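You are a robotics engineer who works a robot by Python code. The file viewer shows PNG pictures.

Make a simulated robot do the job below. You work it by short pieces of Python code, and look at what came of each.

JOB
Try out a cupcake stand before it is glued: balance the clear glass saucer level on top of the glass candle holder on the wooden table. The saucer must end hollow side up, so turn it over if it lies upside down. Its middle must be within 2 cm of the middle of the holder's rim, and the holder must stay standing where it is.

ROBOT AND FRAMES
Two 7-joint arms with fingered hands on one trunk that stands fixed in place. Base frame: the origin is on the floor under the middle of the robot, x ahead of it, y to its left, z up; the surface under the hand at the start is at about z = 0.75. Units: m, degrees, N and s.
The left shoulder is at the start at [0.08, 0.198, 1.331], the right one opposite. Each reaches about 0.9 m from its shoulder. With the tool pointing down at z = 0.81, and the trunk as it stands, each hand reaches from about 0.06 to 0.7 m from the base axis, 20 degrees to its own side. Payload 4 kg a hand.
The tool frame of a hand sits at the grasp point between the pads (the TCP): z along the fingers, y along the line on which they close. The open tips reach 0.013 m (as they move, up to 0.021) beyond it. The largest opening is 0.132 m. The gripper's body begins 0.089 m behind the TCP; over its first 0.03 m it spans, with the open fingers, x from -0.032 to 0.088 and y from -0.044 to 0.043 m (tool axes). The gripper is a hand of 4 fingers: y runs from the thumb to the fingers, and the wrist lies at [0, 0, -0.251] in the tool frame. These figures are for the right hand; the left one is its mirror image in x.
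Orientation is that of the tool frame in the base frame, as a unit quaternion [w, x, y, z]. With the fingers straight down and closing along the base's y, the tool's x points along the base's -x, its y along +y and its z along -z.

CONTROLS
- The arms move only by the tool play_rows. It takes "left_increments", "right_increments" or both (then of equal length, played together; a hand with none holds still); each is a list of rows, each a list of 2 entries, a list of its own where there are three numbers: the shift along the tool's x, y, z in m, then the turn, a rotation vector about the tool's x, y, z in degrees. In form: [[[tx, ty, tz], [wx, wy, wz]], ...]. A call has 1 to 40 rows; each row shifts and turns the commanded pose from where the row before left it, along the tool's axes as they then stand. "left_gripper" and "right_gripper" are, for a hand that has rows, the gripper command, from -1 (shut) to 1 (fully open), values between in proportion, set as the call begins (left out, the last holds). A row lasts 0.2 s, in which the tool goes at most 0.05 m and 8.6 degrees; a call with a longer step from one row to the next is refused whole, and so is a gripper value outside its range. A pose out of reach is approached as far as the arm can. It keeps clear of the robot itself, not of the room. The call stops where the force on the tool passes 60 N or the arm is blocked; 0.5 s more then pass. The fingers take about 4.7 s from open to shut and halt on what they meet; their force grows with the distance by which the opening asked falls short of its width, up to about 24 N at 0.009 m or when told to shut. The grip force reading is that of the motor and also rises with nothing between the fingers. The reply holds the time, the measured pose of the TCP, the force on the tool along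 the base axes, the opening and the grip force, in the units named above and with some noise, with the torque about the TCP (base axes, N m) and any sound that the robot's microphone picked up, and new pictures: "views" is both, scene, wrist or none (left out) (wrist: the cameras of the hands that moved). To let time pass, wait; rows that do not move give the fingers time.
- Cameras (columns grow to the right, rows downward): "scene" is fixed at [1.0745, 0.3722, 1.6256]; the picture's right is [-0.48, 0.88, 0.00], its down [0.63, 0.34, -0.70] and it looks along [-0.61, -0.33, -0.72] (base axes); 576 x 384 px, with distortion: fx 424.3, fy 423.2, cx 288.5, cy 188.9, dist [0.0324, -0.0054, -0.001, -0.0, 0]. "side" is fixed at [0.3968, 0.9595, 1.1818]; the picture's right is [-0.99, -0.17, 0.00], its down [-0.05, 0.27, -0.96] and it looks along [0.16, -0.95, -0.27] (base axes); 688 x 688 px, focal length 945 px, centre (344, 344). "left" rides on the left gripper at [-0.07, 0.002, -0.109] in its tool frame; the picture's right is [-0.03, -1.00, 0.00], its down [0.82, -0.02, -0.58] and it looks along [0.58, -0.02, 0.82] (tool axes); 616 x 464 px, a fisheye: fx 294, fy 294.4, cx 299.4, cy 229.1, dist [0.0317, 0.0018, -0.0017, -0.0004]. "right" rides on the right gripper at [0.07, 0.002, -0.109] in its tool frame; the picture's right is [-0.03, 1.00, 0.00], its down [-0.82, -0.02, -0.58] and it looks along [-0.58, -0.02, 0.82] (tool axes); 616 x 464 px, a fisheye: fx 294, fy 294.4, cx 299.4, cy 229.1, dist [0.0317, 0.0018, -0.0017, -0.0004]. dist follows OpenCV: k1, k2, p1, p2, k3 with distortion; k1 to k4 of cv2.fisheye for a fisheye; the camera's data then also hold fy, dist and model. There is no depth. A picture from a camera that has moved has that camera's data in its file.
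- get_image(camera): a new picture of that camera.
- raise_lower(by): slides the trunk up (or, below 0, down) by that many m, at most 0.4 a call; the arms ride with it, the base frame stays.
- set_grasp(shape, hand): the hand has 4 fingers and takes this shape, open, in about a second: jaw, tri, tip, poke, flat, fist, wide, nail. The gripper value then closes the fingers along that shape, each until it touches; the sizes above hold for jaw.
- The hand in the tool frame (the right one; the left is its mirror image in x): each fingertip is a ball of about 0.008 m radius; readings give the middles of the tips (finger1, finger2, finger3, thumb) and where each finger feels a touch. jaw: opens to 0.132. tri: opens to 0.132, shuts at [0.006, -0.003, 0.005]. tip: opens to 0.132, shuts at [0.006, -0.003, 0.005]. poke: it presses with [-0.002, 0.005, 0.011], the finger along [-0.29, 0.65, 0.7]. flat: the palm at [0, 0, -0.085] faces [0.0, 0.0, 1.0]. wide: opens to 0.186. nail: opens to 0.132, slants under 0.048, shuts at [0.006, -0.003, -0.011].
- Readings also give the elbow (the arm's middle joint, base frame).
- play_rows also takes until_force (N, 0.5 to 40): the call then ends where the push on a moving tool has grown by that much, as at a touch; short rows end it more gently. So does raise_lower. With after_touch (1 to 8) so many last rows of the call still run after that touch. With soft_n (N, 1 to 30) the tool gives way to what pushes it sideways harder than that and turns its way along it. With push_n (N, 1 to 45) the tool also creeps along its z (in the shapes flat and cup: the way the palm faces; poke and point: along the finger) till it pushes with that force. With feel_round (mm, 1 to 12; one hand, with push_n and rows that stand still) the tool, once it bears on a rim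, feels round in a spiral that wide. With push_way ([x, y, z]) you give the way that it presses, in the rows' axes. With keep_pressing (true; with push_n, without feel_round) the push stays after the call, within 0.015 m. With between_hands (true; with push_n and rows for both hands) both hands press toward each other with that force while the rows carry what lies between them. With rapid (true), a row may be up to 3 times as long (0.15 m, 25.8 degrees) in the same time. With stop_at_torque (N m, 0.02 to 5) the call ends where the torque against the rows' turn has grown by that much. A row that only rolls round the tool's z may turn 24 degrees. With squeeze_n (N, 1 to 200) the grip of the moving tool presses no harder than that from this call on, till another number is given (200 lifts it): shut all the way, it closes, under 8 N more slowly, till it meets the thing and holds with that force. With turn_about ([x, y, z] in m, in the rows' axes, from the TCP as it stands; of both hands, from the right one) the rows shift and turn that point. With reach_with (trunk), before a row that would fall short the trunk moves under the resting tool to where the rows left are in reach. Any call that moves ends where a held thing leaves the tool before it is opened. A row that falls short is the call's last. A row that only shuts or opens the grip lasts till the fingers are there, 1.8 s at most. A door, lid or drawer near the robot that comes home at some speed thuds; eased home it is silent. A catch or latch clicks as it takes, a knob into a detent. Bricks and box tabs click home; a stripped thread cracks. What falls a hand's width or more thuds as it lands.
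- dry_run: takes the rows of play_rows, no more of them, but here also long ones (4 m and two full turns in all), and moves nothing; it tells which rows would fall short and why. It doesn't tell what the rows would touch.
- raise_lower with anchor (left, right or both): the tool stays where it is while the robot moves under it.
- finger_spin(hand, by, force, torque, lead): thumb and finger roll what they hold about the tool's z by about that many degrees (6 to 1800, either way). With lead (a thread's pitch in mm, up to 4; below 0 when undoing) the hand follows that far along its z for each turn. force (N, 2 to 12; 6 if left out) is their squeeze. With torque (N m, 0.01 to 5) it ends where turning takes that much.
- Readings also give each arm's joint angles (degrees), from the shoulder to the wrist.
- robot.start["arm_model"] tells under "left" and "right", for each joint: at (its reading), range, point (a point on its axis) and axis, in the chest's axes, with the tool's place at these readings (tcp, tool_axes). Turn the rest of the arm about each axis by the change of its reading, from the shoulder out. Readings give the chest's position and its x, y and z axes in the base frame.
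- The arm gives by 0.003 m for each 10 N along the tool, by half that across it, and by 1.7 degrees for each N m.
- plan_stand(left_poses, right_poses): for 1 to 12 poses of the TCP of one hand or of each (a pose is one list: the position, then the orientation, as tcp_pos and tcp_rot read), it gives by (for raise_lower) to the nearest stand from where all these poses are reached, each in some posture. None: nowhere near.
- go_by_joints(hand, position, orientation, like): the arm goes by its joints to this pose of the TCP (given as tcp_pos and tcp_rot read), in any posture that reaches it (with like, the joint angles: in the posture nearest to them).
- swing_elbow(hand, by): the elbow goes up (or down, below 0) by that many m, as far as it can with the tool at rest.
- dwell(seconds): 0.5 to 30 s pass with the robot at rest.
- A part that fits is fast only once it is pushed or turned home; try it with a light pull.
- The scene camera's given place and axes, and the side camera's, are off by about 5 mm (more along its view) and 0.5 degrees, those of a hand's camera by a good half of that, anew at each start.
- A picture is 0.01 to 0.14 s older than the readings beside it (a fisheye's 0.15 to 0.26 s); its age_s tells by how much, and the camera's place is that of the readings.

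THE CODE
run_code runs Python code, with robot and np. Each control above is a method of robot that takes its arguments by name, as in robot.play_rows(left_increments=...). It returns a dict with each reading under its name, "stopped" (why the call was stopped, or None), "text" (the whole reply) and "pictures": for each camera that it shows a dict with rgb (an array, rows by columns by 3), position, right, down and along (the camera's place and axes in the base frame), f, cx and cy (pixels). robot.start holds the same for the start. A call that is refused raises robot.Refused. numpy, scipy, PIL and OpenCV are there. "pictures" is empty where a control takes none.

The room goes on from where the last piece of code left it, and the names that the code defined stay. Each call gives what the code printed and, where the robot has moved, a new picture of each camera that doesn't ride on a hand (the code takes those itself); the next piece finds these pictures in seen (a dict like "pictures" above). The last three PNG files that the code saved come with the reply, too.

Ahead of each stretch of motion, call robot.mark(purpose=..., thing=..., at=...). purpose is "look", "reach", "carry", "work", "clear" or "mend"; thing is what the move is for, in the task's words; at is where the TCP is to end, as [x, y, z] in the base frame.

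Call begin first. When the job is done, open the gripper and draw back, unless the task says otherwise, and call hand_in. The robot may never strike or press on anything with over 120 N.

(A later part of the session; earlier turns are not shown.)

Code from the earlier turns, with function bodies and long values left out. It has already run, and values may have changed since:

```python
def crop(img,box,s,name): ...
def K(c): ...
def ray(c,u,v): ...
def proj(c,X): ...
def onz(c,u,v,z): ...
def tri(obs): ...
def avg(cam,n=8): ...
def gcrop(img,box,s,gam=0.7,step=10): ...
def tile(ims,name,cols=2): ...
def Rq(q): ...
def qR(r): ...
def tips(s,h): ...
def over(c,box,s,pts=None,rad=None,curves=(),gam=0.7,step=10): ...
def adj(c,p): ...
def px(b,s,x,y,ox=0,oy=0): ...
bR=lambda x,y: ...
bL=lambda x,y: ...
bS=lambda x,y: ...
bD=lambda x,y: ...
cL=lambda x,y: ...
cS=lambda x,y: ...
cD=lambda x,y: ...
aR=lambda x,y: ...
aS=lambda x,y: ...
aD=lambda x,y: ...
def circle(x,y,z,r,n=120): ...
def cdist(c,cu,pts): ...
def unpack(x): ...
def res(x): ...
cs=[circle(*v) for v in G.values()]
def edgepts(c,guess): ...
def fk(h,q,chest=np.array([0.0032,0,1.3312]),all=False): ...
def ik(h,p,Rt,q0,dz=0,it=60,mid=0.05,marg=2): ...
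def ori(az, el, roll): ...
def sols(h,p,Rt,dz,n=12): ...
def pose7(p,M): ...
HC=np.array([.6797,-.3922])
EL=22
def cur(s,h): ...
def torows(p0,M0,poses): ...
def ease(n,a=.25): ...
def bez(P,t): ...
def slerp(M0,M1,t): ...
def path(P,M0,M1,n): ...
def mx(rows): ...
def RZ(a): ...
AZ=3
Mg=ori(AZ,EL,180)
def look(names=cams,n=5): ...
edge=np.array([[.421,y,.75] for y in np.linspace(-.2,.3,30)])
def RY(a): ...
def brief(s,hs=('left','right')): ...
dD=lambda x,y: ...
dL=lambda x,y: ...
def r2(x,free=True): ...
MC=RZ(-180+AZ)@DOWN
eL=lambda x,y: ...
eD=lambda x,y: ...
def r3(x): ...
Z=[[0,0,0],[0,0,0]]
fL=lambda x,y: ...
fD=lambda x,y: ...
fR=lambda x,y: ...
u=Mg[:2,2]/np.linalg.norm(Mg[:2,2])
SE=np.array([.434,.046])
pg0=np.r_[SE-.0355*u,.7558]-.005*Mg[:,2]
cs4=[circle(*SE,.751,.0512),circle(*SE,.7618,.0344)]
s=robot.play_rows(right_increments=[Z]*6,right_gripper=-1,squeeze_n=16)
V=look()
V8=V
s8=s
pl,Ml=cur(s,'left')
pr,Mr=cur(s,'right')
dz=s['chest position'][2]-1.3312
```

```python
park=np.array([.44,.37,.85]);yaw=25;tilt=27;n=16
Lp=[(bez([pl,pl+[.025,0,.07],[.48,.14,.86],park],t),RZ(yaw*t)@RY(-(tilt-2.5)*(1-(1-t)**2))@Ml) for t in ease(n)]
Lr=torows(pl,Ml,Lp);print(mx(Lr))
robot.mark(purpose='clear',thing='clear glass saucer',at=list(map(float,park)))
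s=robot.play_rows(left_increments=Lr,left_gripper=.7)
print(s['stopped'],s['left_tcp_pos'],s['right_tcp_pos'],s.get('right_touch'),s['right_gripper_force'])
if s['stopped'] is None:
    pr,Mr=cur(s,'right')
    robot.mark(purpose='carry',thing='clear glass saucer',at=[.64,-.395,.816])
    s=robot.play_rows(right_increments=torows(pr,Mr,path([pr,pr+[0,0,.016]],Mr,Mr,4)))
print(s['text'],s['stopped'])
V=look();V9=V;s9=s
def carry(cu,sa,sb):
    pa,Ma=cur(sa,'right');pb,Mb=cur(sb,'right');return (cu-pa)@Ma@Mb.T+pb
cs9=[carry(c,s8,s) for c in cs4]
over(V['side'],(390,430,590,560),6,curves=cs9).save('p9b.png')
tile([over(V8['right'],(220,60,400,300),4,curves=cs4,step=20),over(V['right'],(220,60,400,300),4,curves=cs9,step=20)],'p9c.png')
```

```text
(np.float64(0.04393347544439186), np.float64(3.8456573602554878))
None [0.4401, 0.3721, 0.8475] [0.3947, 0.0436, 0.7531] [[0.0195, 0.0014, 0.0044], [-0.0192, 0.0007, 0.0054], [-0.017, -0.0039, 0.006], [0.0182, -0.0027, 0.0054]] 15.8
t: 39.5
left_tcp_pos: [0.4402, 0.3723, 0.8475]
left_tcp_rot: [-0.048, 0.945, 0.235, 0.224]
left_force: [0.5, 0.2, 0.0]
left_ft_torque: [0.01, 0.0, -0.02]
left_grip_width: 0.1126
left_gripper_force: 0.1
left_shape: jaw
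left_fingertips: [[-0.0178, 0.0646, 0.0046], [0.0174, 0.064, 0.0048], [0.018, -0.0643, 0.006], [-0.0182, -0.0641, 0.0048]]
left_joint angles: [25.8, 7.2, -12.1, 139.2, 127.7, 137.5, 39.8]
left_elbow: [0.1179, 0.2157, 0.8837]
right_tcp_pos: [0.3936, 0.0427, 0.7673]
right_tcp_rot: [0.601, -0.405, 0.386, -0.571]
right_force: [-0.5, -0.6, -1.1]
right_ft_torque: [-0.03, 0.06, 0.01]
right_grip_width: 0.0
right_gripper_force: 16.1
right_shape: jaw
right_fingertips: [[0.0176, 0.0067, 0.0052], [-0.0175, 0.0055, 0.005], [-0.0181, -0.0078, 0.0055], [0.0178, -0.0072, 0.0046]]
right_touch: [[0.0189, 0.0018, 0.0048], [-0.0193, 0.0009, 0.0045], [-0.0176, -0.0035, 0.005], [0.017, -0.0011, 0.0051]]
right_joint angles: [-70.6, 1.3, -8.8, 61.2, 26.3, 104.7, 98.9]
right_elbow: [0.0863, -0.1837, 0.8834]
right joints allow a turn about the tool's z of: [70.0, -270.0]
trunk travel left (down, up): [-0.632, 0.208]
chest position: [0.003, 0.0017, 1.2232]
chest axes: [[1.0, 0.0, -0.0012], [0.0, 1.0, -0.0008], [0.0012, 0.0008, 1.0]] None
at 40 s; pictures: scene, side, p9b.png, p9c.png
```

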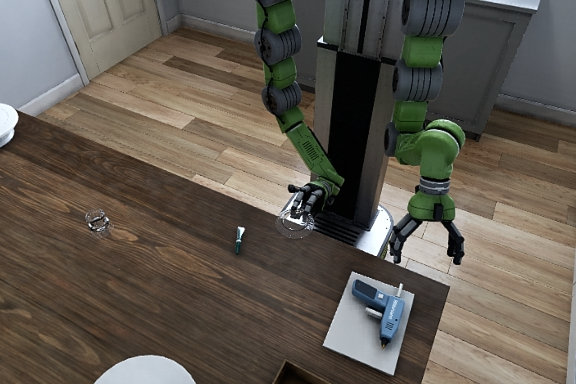

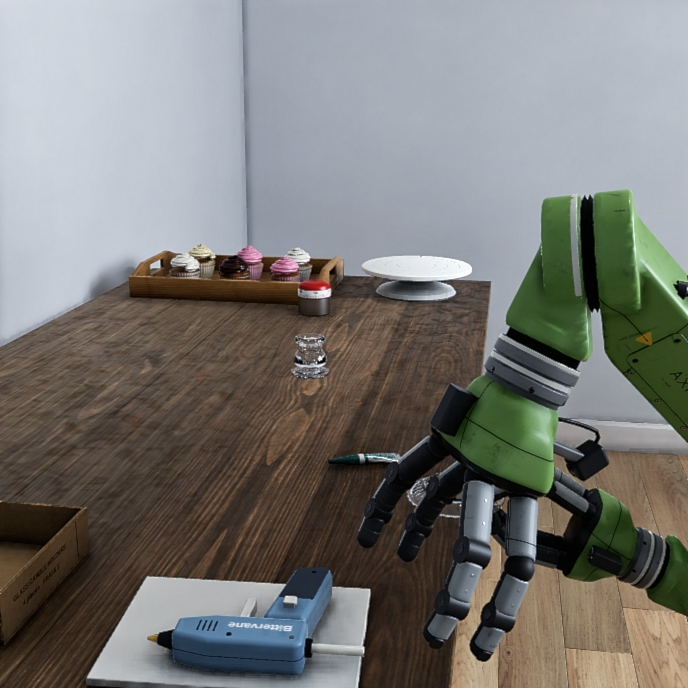

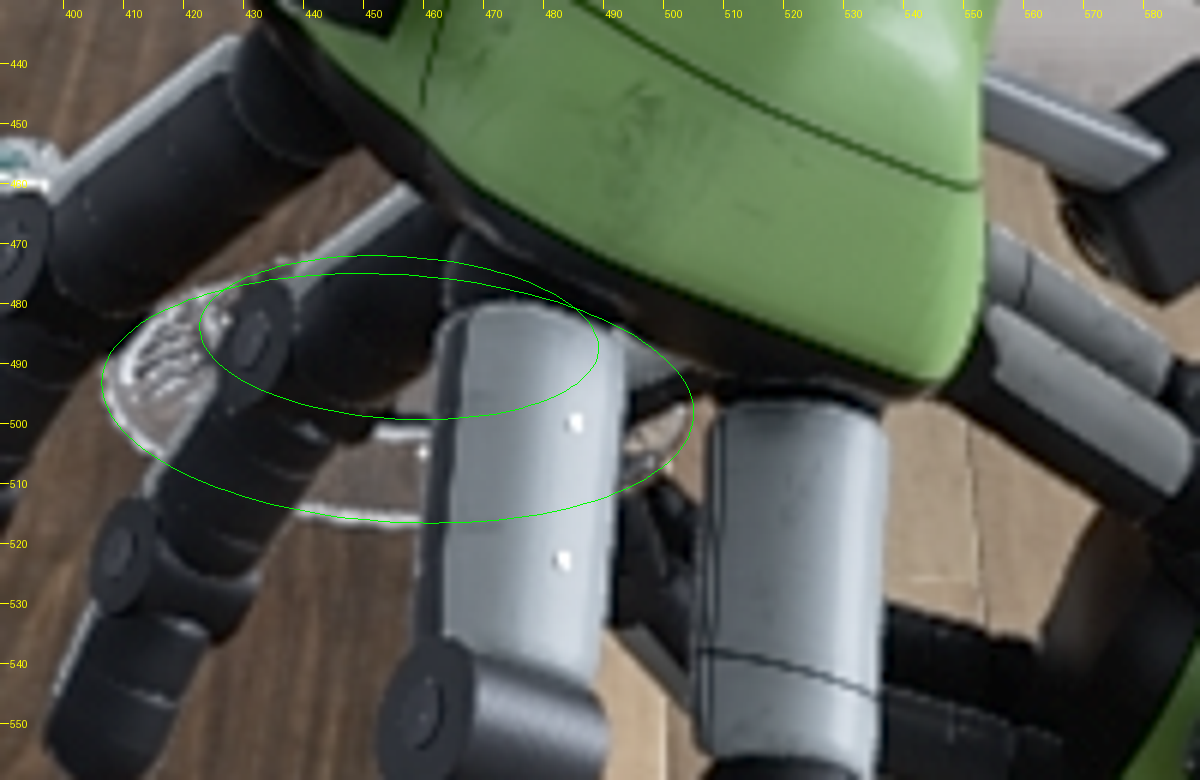

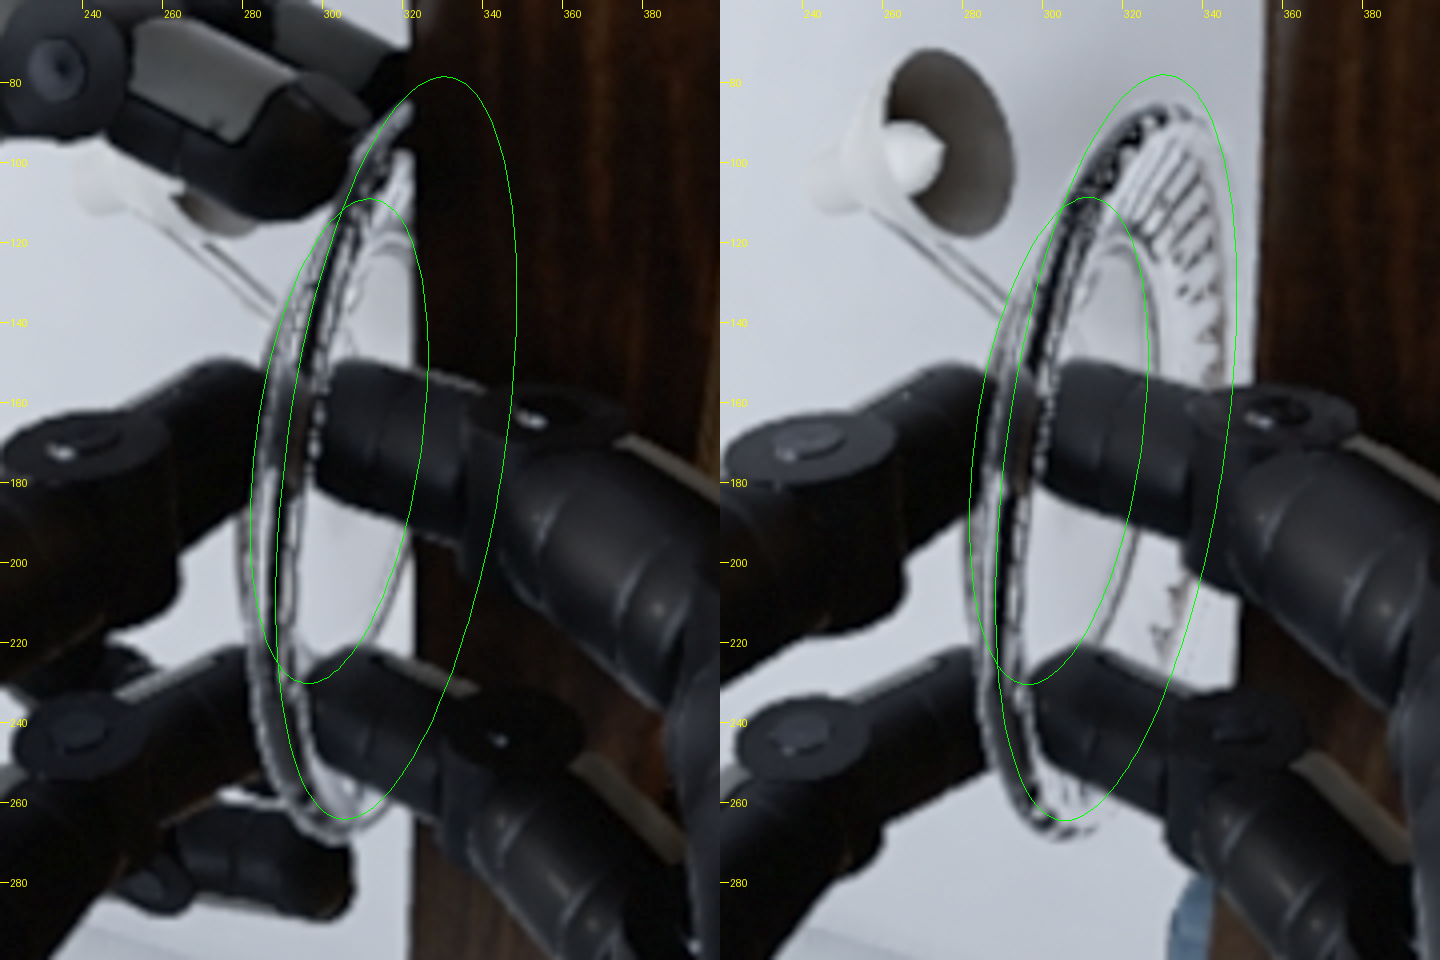

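```python
pr,Mr=cur(s,'right');dz=s['chest position'][2]-1.3312
p8,M8=cur(s8,'right');cT=M8.T@(np.r_[SE,.751]-p8);nT=M8.T@[0,0,-1.];print('rim centre, hollow normal in tool',cT,nT)
def sm(t,a,b): x=np.clip((t-a)/(b-a),0,1);return x*x*(3-2*x)
def clr(X,r): 
    dx=np.maximum(.42-X[:,0],0);dzz=np.maximum(X[:,2]-.75,0);return (np.hypot(dx,dzz)-r).min()
HP=np.array([[.018,.04,-.045],[-.018,.04,-.045],[.018,-.04,-.045],[-.018,-.04,-.045],[0,0,-.11],[0,0,-.16],[0,0,-.21],[0,0,-.25],[.075,0,-.11],cT]);HR=np.array([.012]*4+[.055,.04,.06,.075,.025,.052])
azp=8;Mp=ori(azp,-21.5,0);pp=np.r_[HC,.8076+.011+.03]-Mp@cT;print(pp,Mp@nT)
E0=Mr@ori(AZ,EL,180).T
def cpath(n):
    return [(bez([pr,pr+[-.005,0,.13],[.58,.04,.96],[.62,-.25,.97],pp+[0,0,.05],pp],t),slerp(E0,np.eye(3),t)@ori(AZ+(azp-AZ)*t,EL-(EL+21.5)*sm(t,.35,1.0),180-180*sm(t,.1,.95))) for t in ease(n,.15)]
Rp=cpath(40);Rr=torows(pr,Mr,Rp);print(mx(Rr))
q=s['right_joint angles']
for p,M in Rp:
    q,e=ik('right',p,M,q,dz=dz,mid=0.0);print(q.round(),round(e,4),p,'wrist',p-.251*M[:,2],'clear',round(clr(HP@M.T+p,HR),3))
print(robot.dry_run(right_increments=Rr)['text'])
```

```text
rim centre, hollow normal in tool [-0.0008  0.0167  0.0355] [ 0.0026  0.9269 -0.3752]
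[ 0.6408 -0.3969  0.846 ] [-0.0097  0.0013  1.    ]
(np.float64(0.023868351447143096), np.float64(9.612790824796164))
[-70.   1.  -9.  61.  26. 104.  99.] 0.0 [0.3936 0.0427 0.7689] wrist [0.1611 0.0311 0.675 ] clear -0.035
[-70.   0.  -8.  63.  27. 103.  98.] 0.0 [0.3935 0.0427 0.7736] wrist [0.1611 0.0309 0.6797] clear -0.031
[-70.  -1.  -8.  66.  28. 102.  97.] 0.0 [0.394  0.0427 0.7813] wrist [0.1615 0.0307 0.6874] clear -0.023
[-70.  -3.  -7.  69.  29. 100.  96.] 0.0 [0.3954 0.0425 0.7918] wrist [0.163  0.0301 0.6979] clear -0.012
[-69.  -5.  -5.  73.  30.  97.  96.] 0.0 [0.3987 0.042  0.8046] wrist [0.1663 0.0292 0.7107] clear 0.0
[-68.  -7.  -4.  77.  31.  93.  95.] 0.0 [0.4044 0.0407 0.8195] wrist [0.1721 0.0274 0.7256] clear 0.015
[-66.  -9.  -3.  81.  32.  89.  95.] 0.0 [0.4126 0.0384 0.8347] wrist [0.1803 0.0243 0.7407] clear 0.03
[-63. -11.  -2.  84.  33.  84.  94.] 0.0 [0.4224 0.0347 0.8487] wrist [0.1901 0.02   0.7548] clear 0.039
[-60. -12.  -1.  87.  34.  79.  93.] 0.0 [0.4335 0.0295 0.8617] wrist [0.2012 0.0143 0.7677] clear 0.046
[-57. -14.   1.  89.  35.  75.  91.] 0.0 [0.4454 0.0227 0.8735] wrist [0.2132 0.0069 0.7796] clear 0.056
[-53. -15.   2.  91.  36.  69.  89.] 0.0 [0.4581 0.0143 0.8843] wrist [ 0.2259 -0.0022  0.7904] clear 0.058
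[-49. -16.   2.  93.  36.  64.  86.] 0.0 [0.4711 0.0041 0.894 ] wrist [ 0.2389 -0.013   0.8001] clear 0.06
[-45. -17.   3.  95.  36.  59.  84.] 0.0 [ 0.4843 -0.0078  0.9027] wrist [ 0.2522 -0.0255  0.8087] clear 0.063
[-40. -17.   4.  96.  35.  54.  81.] 0.0 [ 0.4974 -0.0214  0.9102] wrist [ 0.2654 -0.0397  0.8163] clear 0.067
[-36. -18.   5.  97.  34.  48.  78.] 0.0 [ 0.5104 -0.0366  0.9168] wrist [ 0.2784 -0.0555  0.8228] clear 0.071
[-31. -18.   5.  98.  32.  43.  76.] 0.0 [ 0.523  -0.0533  0.9222] wrist [ 0.2906 -0.0728  0.8295] clear 0.072
[-26. -19.   6.  99.  29.  37.  74.] 0.0 [ 0.5352 -0.0713  0.9266] wrist [ 0.3016 -0.0916  0.8372] clear 0.07
[-20. -19.   7. 100.  26.  31.  72.] 0.0 [ 0.5468 -0.0906  0.93  ] wrist [ 0.3114 -0.1117  0.8456] clear 0.069
[-15. -19.   8. 101.  21.  24.  72.] 0.0 [ 0.5579 -0.1109  0.9324] wrist [ 0.3202 -0.1328  0.8546] clear 0.069
[-10. -19.   8. 103.  12.  18.  76.] 0.0 [ 0.5682 -0.132   0.9337] wrist [ 0.3281 -0.1548  0.8641] clear 0.071
[ -5. -18.   7. 105.  -8.  12.  91.] 0.0 [ 0.5778 -0.1538  0.9341] wrist [ 0.3352 -0.1775  0.8739] clear 0.075
[  0. -21.  14. 102. -44.  11. 119.] 0.0 [ 0.5866 -0.176   0.9336] wrist [ 0.3418 -0.2005  0.8839] clear 0.08
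[  5. -28.  29.  93. -71.  14. 135.] 0.0 [ 0.5947 -0.1983  0.9321] wrist [ 0.3479 -0.2237  0.8939] clear 0.086
[ 10. -31.  39.  86. -87.  19. 140.] 0.0 [ 0.602  -0.2205  0.9297] wrist [ 0.3537 -0.2468  0.9037] clear 0.092
[ 14. -33.  45.  82. -99.  24. 141.] 0.0 [ 0.6086 -0.2424  0.9265] wrist [ 0.3594 -0.2695  0.9131] clear 0.099
[  18.  -32.   49.   79. -108.   29.  139.] 0.0 [ 0.6144 -0.2637  0.9224] wrist [ 0.365  -0.2915  0.922 ] clear 0.105
[  21.  -31.   51.   76. -116.   34.  135.] 0.0 [ 0.6196 -0.2842  0.9176] wrist [ 0.3705 -0.3126  0.9301] clear 0.111
[  24.  -29.   51.   74. -122.   39.  131.] 0.0 [ 0.624  -0.3037  0.9122] wrist [ 0.376  -0.3326  0.9373] clear 0.111
[  27.  -26.   52.   72. -127.   43.  126.] 0.0 [ 0.6279 -0.3218  0.9061] wrist [ 0.3814 -0.3512  0.9433] clear 0.107
[  29.  -24.   52.   70. -131.   47.  121.] 0.0 [ 0.6312 -0.3384  0.8994] wrist [ 0.3867 -0.3682  0.9481] clear 0.104
[  31.  -21.   51.   69. -134.   51.  116.] 0.0 [ 0.6339 -0.3532  0.8923] wrist [ 0.3918 -0.3834  0.9515] clear 0.098
[  32.  -19.   51.   67. -137.   54.  112.] 0.0 [ 0.6361 -0.3662  0.8849] wrist [ 0.3965 -0.3966  0.9533] clear 0.089
[  33.  -16.   50.   65. -139.   56.  109.] 0.0 [ 0.6378 -0.377   0.8771] wrist [ 0.4008 -0.4078  0.9536] clear 0.08
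[  34.  -14.   50.   63. -140.   58.  106.] 0.0 [ 0.6392 -0.3856  0.8693] wrist [ 0.4043 -0.4167  0.9523] clear 0.071
[  34.  -13.   49.   62. -141.   58.  104.] 0.0 [ 0.64   -0.3914  0.862 ] wrist [ 0.4069 -0.4229  0.9496] clear 0.063
[  35.  -12.   48.   61. -141.   59.  104.] 0.0 [ 0.6405 -0.3946  0.8561] wrist [ 0.4084 -0.4264  0.9463] clear 0.057
[  35.  -12.   48.   60. -140.   59.  103.] 0.0 [ 0.6407 -0.3962  0.8516] wrist [ 0.4092 -0.4283  0.943 ] clear 0.052
[  35.  -11.   47.   60. -140.   59.  103.] 0.0 [ 0.6408 -0.3968  0.8485] wrist [ 0.4095 -0.4291  0.9404] clear 0.049
[  35.  -11.   47.   60. -140.   59.  102.] 0.0 [ 0.6408 -0.3969  0.8466] wrist [ 0.4095 -0.4293  0.9386] clear 0.047
[  35.  -11.   47.   60. -140.   59.  102.] 0.0 [ 0.6408 -0.3969  0.846 ] wrist [ 0.4096 -0.4294  0.938 ] clear 0.047
every row is in reach
right fingertips at the last pose, as now bent (base frame): [[0.645, -0.378, 0.852], [0.65, -0.413, 0.851], [0.645, -0.414, 0.838], [0.64, -0.378, 0.839]]
at 40 s; pictures: scene, side
```

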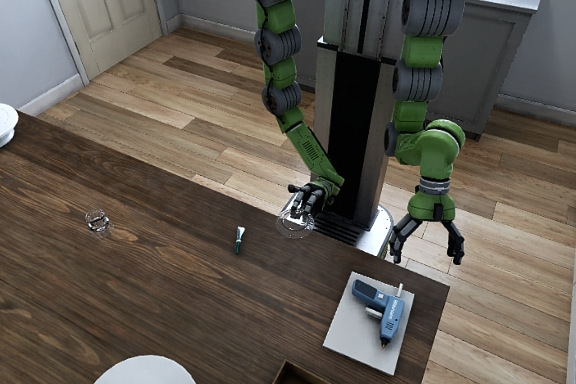

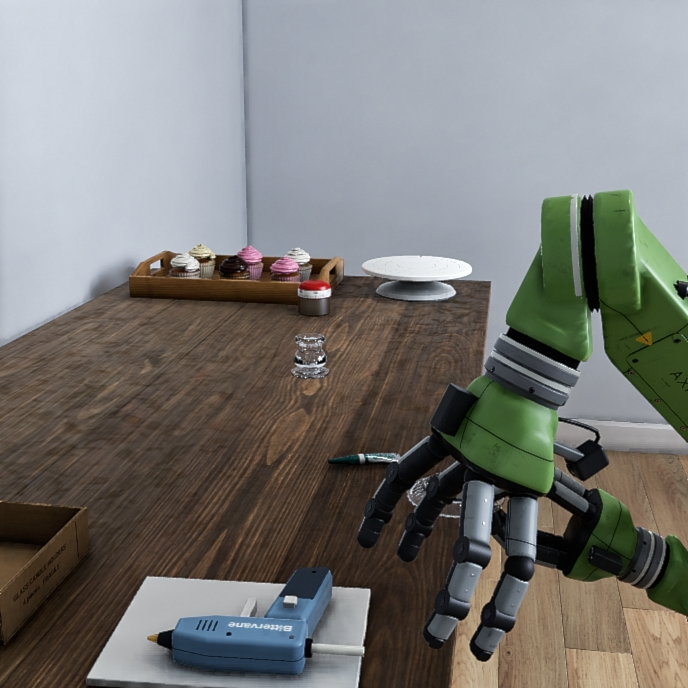

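```python
def tp(t,a,b,k=.2):
    x=np.clip((t-a)/(b-a),0,1);v=1/(1-k)
    return v*x*x/(2*k) if x<k else (1-v*(1-x)**2/(2*k) if x>1-k else v*(x-k/2))
def cpath(n):
    return [(bez([pr,pr+[-.005,0,.13],[.58,.04,.98],[.62,-.25,1.0],pp+[0,0,.08],pp],t),slerp(E0,np.eye(3),t)@ori(AZ+(azp-AZ)*t,EL+2*sm(t,.1,.45)-(EL+23.5)*tp(t,.47,1.0),180-180*tp(t,.1,.97))) for t in ease(n,.15)]
Rp=cpath(40);Rr=torows(pr,Mr,Rp);print(mx(Rr))
q=s['right_joint angles'];Q=[]
for p,M in Rp:
    q,e=ik('right',p,M,q,dz=dz,mid=0.0);Q.append(np.r_[q,e,clr(HP@M.T+p,HR)])
Q=np.array(Q);print(Q[:,5].min(),abs(np.diff(Q[:,:7],axis=0)).max(0),Q[8:,8].min(),Q[-1])
r=robot.dry_run(right_increments=Rr);print(r['text'])
if 'every row' in r['text'] and mx(Rr)[1]<8.6 and Q[8:,8].min()>.03:
    robot.mark(purpose='carry',thing='clear glass saucer',at=[.641,-.397,.816])
    s=robot.play_rows(right_increments=Rr)
    print(s['text'],s['stopped'])
    V=look(n=8);V10=V;s10=s
    c10=[carry(c,s8,s) for c in cs4]+cs[2:]
    tile([over(V['side'],(260,280,380,390),7,curves=c10),over(V['side'],(260,280,380,390),7)],'p10a.png')
    tile([over(V['right'],(150,60,380,300),4,curves=c10,step=20),over(V['right'],(150,60,380,300),4,step=20)],'p10b.png')
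    tile([over(V['scene'],(50,160,140,250),9,curves=c10),over(V['scene'],(50,160,140,250),9)],'p10c.png')
```

```text
(np.float64(0.023862356484656427), np.float64(8.246383405491915))
18.80464151938203 [ 5.2007  2.2223  6.497   4.169  22.2589  5.2496 15.9306] 0.04660000000000002 [  35.0061   -4.2122   31.1633   72.7016 -143.3657   61.3885  105.4604    0.        0.0466]
every row is in reach
right fingertips at the last pose, as now bent (base frame): [[0.646, -0.378, 0.852], [0.65, -0.413, 0.851], [0.645, -0.414, 0.838], [0.64, -0.378, 0.839]]
t: 48.1
left_tcp_pos: [0.4395, 0.37, 0.8483]
left_tcp_rot: [-0.049, 0.945, 0.233, 0.225]
left_force: [-0.9, -0.7, -0.2]
left_ft_torque: [0.01, 0.02, 0.0]
left_grip_width: 0.1126
left_gripper_force: 0.0
left_shape: jaw
left_fingertips: [[-0.0178, 0.0646, 0.0046], [0.0174, 0.064, 0.0048], [0.018, -0.0643, 0.006], [-0.0182, -0.0641, 0.0048]]
left_joint angles: [25.8, 7.1, -12.0, 139.4, 127.5, 137.9, 39.5]
left_elbow: [0.1178, 0.2189, 0.8835]
right_tcp_pos: [0.6409, -0.3969, 0.8485]
right_tcp_rot: [0.371, 0.543, 0.623, 0.424]
right_force: [-0.2, 0.4, -0.8]
right_ft_torque: [0.0, 0.03, -0.02]
right_grip_width: 0.0
right_gripper_force: 16.1
right_shape: jaw
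right_fingertips: [[0.0176, 0.0067, 0.0052], [-0.0175, 0.0055, 0.005], [-0.0181, -0.0078, 0.0055], [0.0178, -0.0072, 0.0046]]
right_touch: [[0.0193, 0.0021, 0.0047], [-0.0188, 0.0022, 0.0047], [-0.017, -0.0035, 0.0059], [0.0183, -0.0018, 0.0051]]
right_joint angles: [35.3, -6.6, 35.8, 70.3, -143.1, 61.2, 105.2]
right_elbow: [0.1586, -0.2534, 0.9231]
right joints allow a turn about the tool's z of: [70.0, -280.0]
trunk travel left (down, up): [-0.632, 0.208]
chest position: [0.0028, -0.0012, 1.222]
chest axes: [[1.0, 0.0, -0.0018], [0.0, 1.0, 0.0003], [0.0018, -0.0003, 1.0]] None
at 48 s; pictures: scene, side, p10a.png, p10b.png, p10c.png
```

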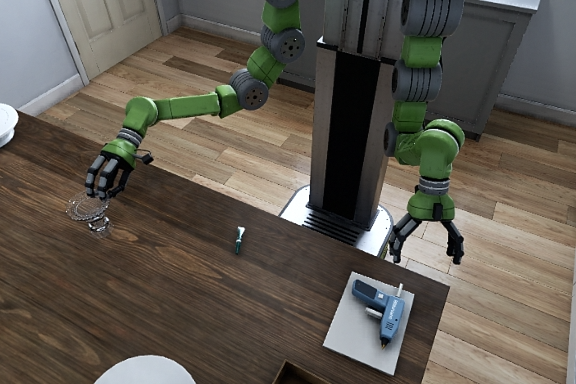

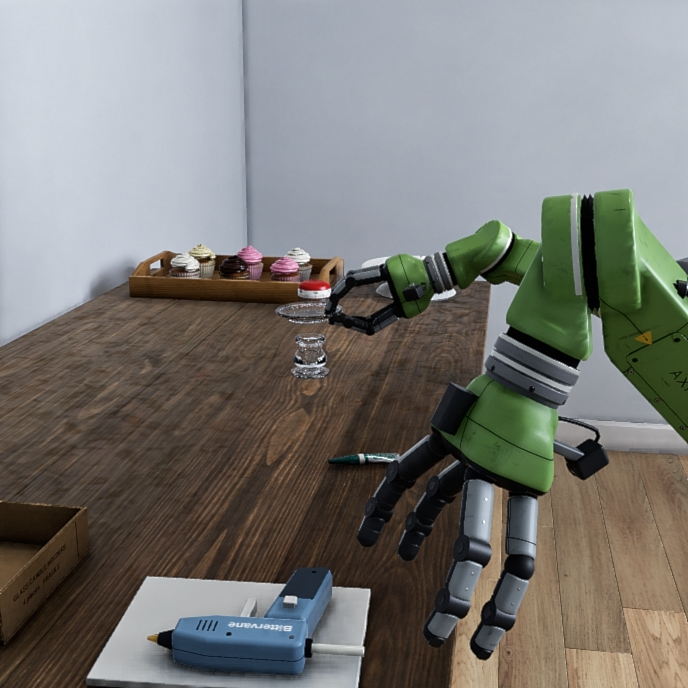

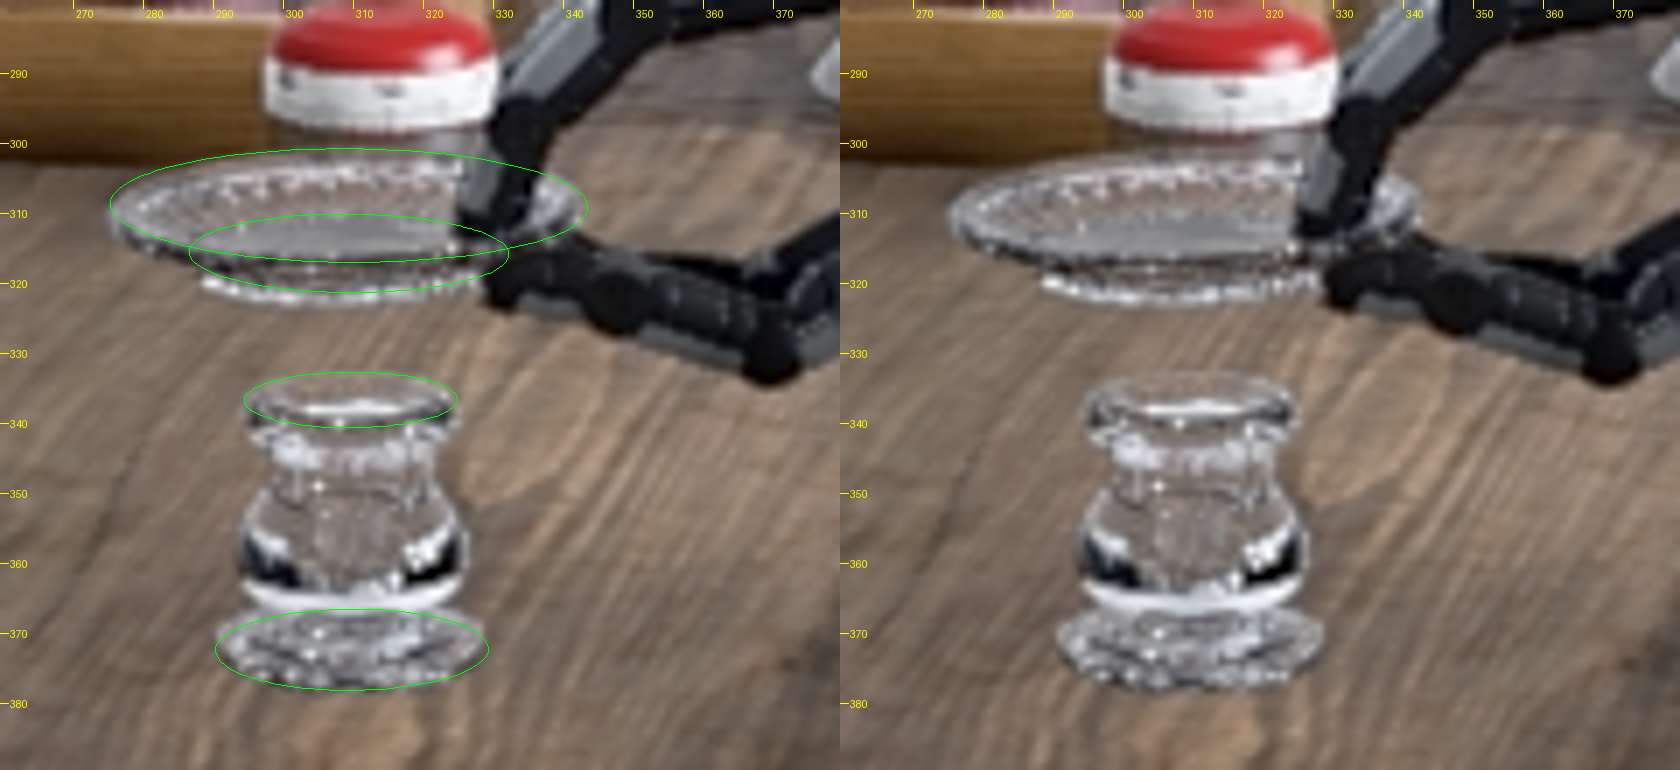

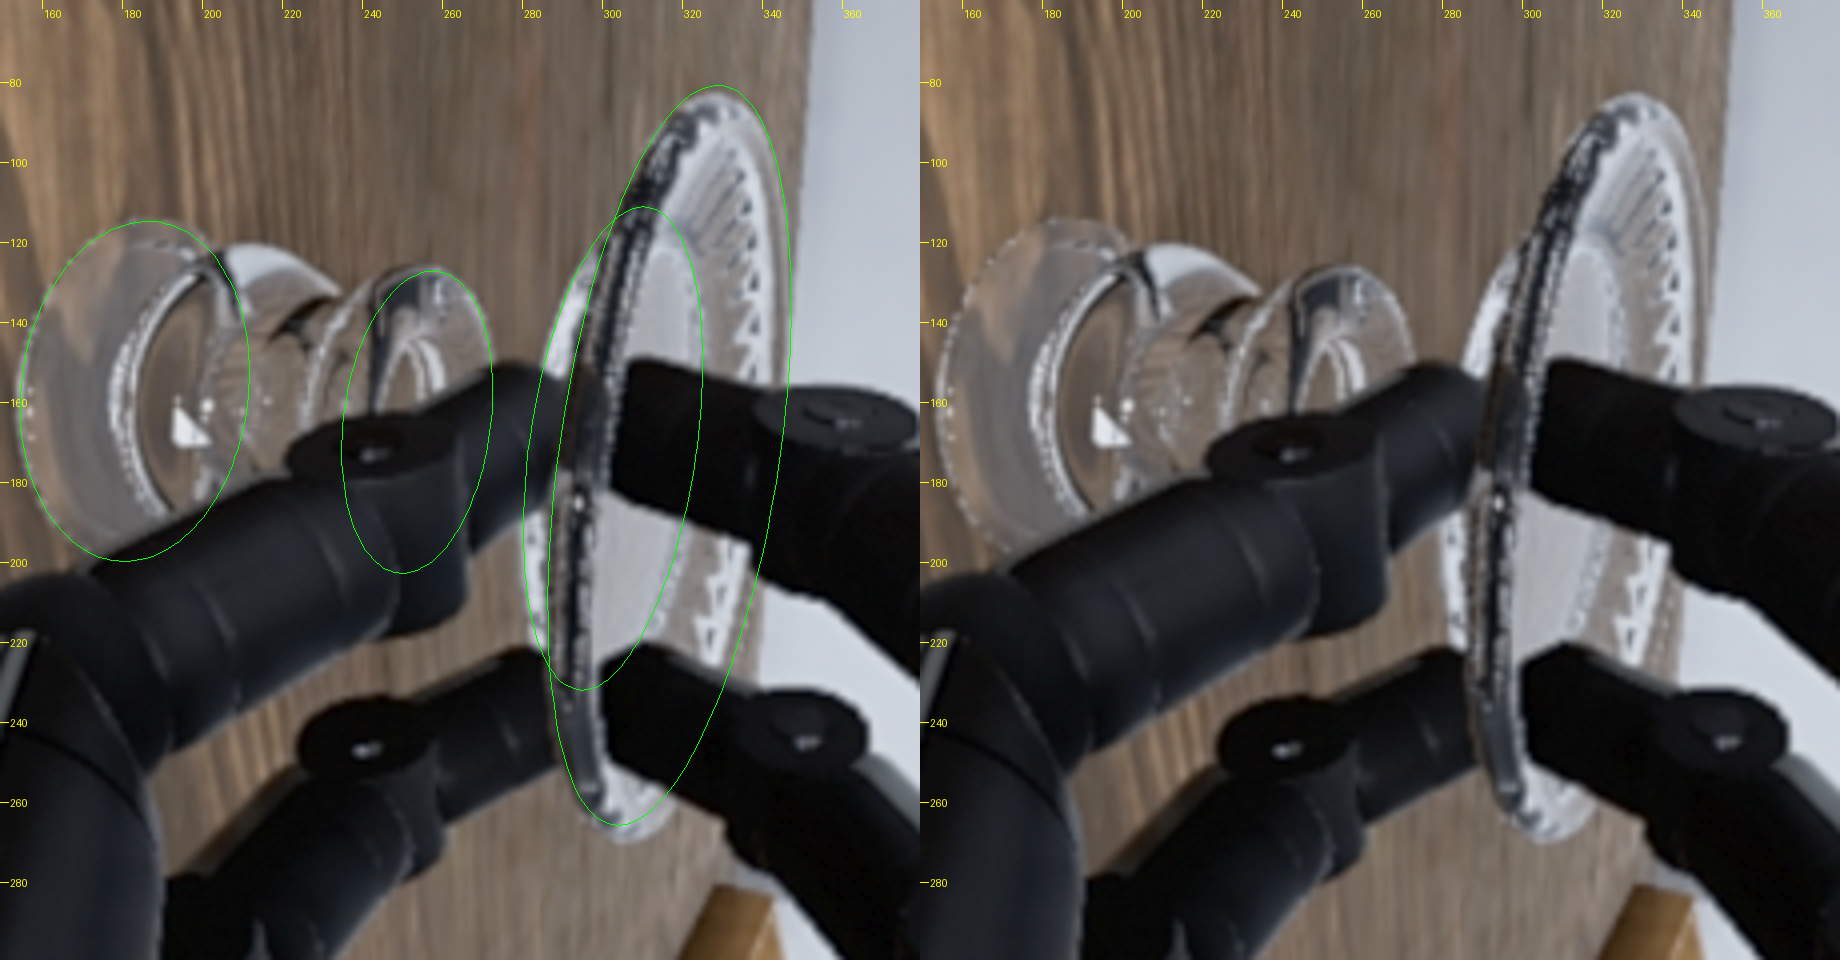

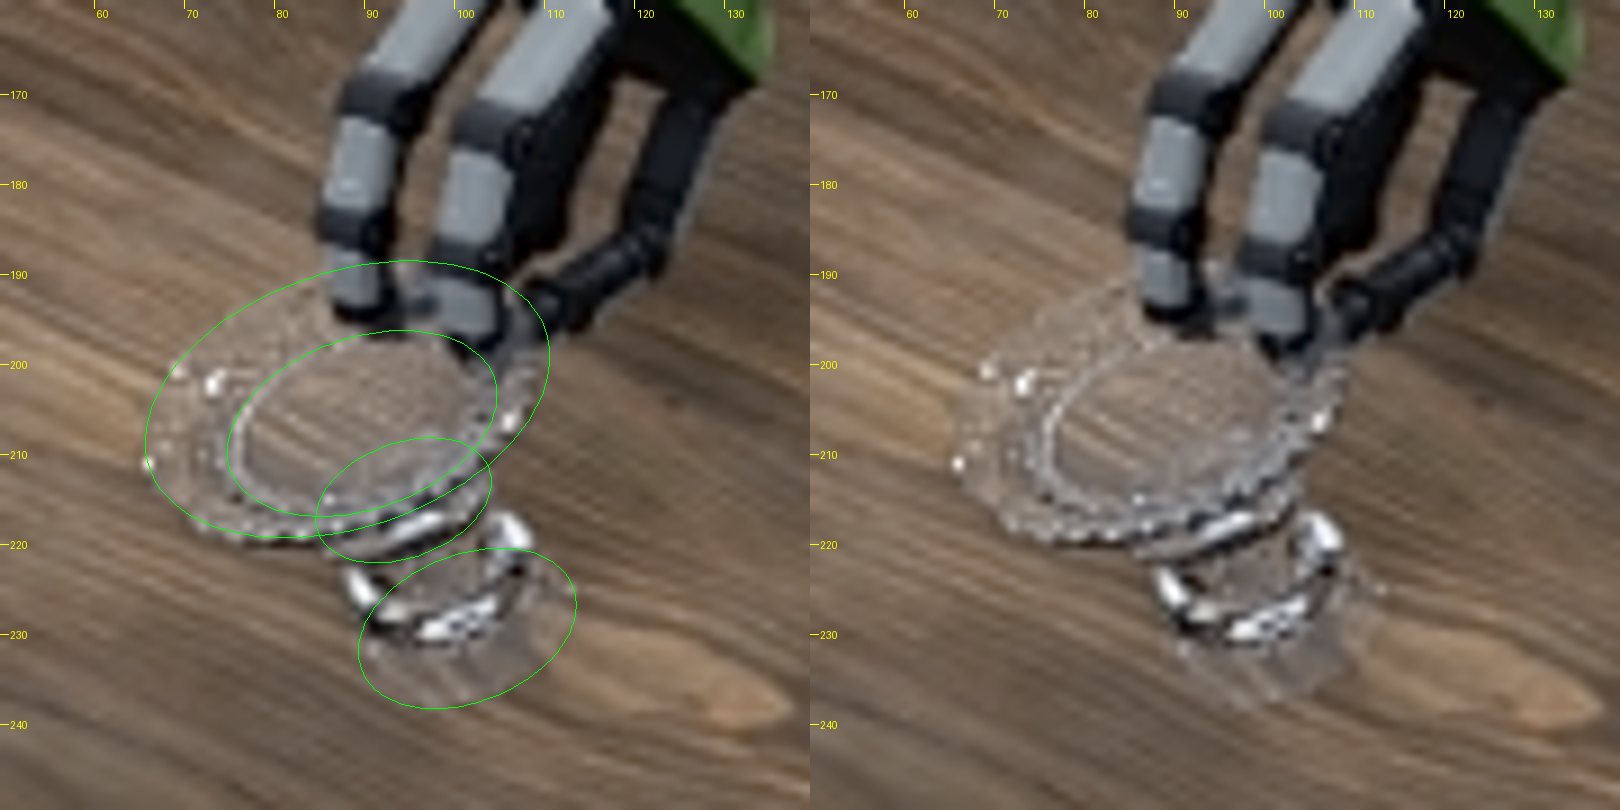

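```python
pr,Mr=cur(s,'right');print(pr+Mr@cT,Mr@nT)
robot.mark(purpose='carry',thing='clear glass saucer',at=[.641,-.397,.817])
s=robot.play_rows(right_increments=torows(pr,Mr,path([pr,pr+[-.0003,0,-.025]],Mr,Mr,7)))
print(s['right_tcp_pos'],s['right_force'],s['stopped'])
pr,Mr=cur(s,'right')
s=robot.play_rows(right_increments=[[list(map(float,Mr.T@[0,0,-.0006])),[0,0,0]]]*16,until_force=1.5)
print(s['text'][s['text'].index('right_tcp_pos'):],s['stopped'])
V=look(n=8);V11=V;s11=s
c10=[carry(c,s8,s) for c in cs4]+cs[2:]
tile([over(V['side'],(260,280,380,390),7,curves=c10),over(V['side'],(260,280,380,390),7)],'p11a.png')
tile([over(V['right'],(170,60,380,300),4,curves=c10,step=20),over(V['right'],(170,60,380,300),4,step=20)],'p11b.png')
tile([over(V['scene'],(50,160,140,250),9,curves=c10),over(V['scene'],(50,160,140,250),9)],'p11c.png')
```

```text
[ 0.6798 -0.3923  0.8511] [-0.0111  0.0029  0.9999]
[0.6404, -0.3974, 0.8218] [0.6, 0.2, -0.7] None
right_tcp_pos: [0.6393, -0.395, 0.8171]
right_tcp_rot: [0.371, 0.543, 0.623, 0.424]
right_force: [-1.0, 0.5, 0.1]
right_ft_torque: [0.02, -0.05, 0.03]
right_grip_width: 0.0
right_gripper_force: 15.6
right_shape: jaw
right_fingertips: [[0.0176, 0.0067, 0.0052], [-0.0183, 0.0078, 0.0051], [-0.0181, -0.0078, 0.0055], [0.0177, -0.0069, 0.0044]]
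right_touch: [[0.019, 0.0024, 0.0056], [-0.0187, 0.0016, 0.0044], [-0.0163, -0.002, 0.0061], [0.0183, -0.0014, 0.0041]]
right_joint angles: [35.2, -5.5, 32.4, 67.6, -138.6, 57.6, 101.1]
right_elbow: [0.1552, -0.2511, 0.9217]
right joints allow a turn about the tool's z of: [80.0, -270.0]
trunk travel left (down, up): [-0.632, 0.208]
chest position: [0.0026, -0.0011, 1.222]
chest axes: [[1.0, 0.0, -0.0016], [0.0, 1.0, 0.0002], [0.0016, -0.0002, 1.0]]
stopped in row 12 (right hand): the force on the tool changed by as much as was asked; the commanded pose now lies on the row's line, as far along as the tool got stopped in row 12 (right hand): the force on the tool changed by as much as was asked; the commanded pose now lies on the row's line, as far along as the tool got
at 53 s; pictures: scene, side, p11a.png, p11b.png, p11c.png
```

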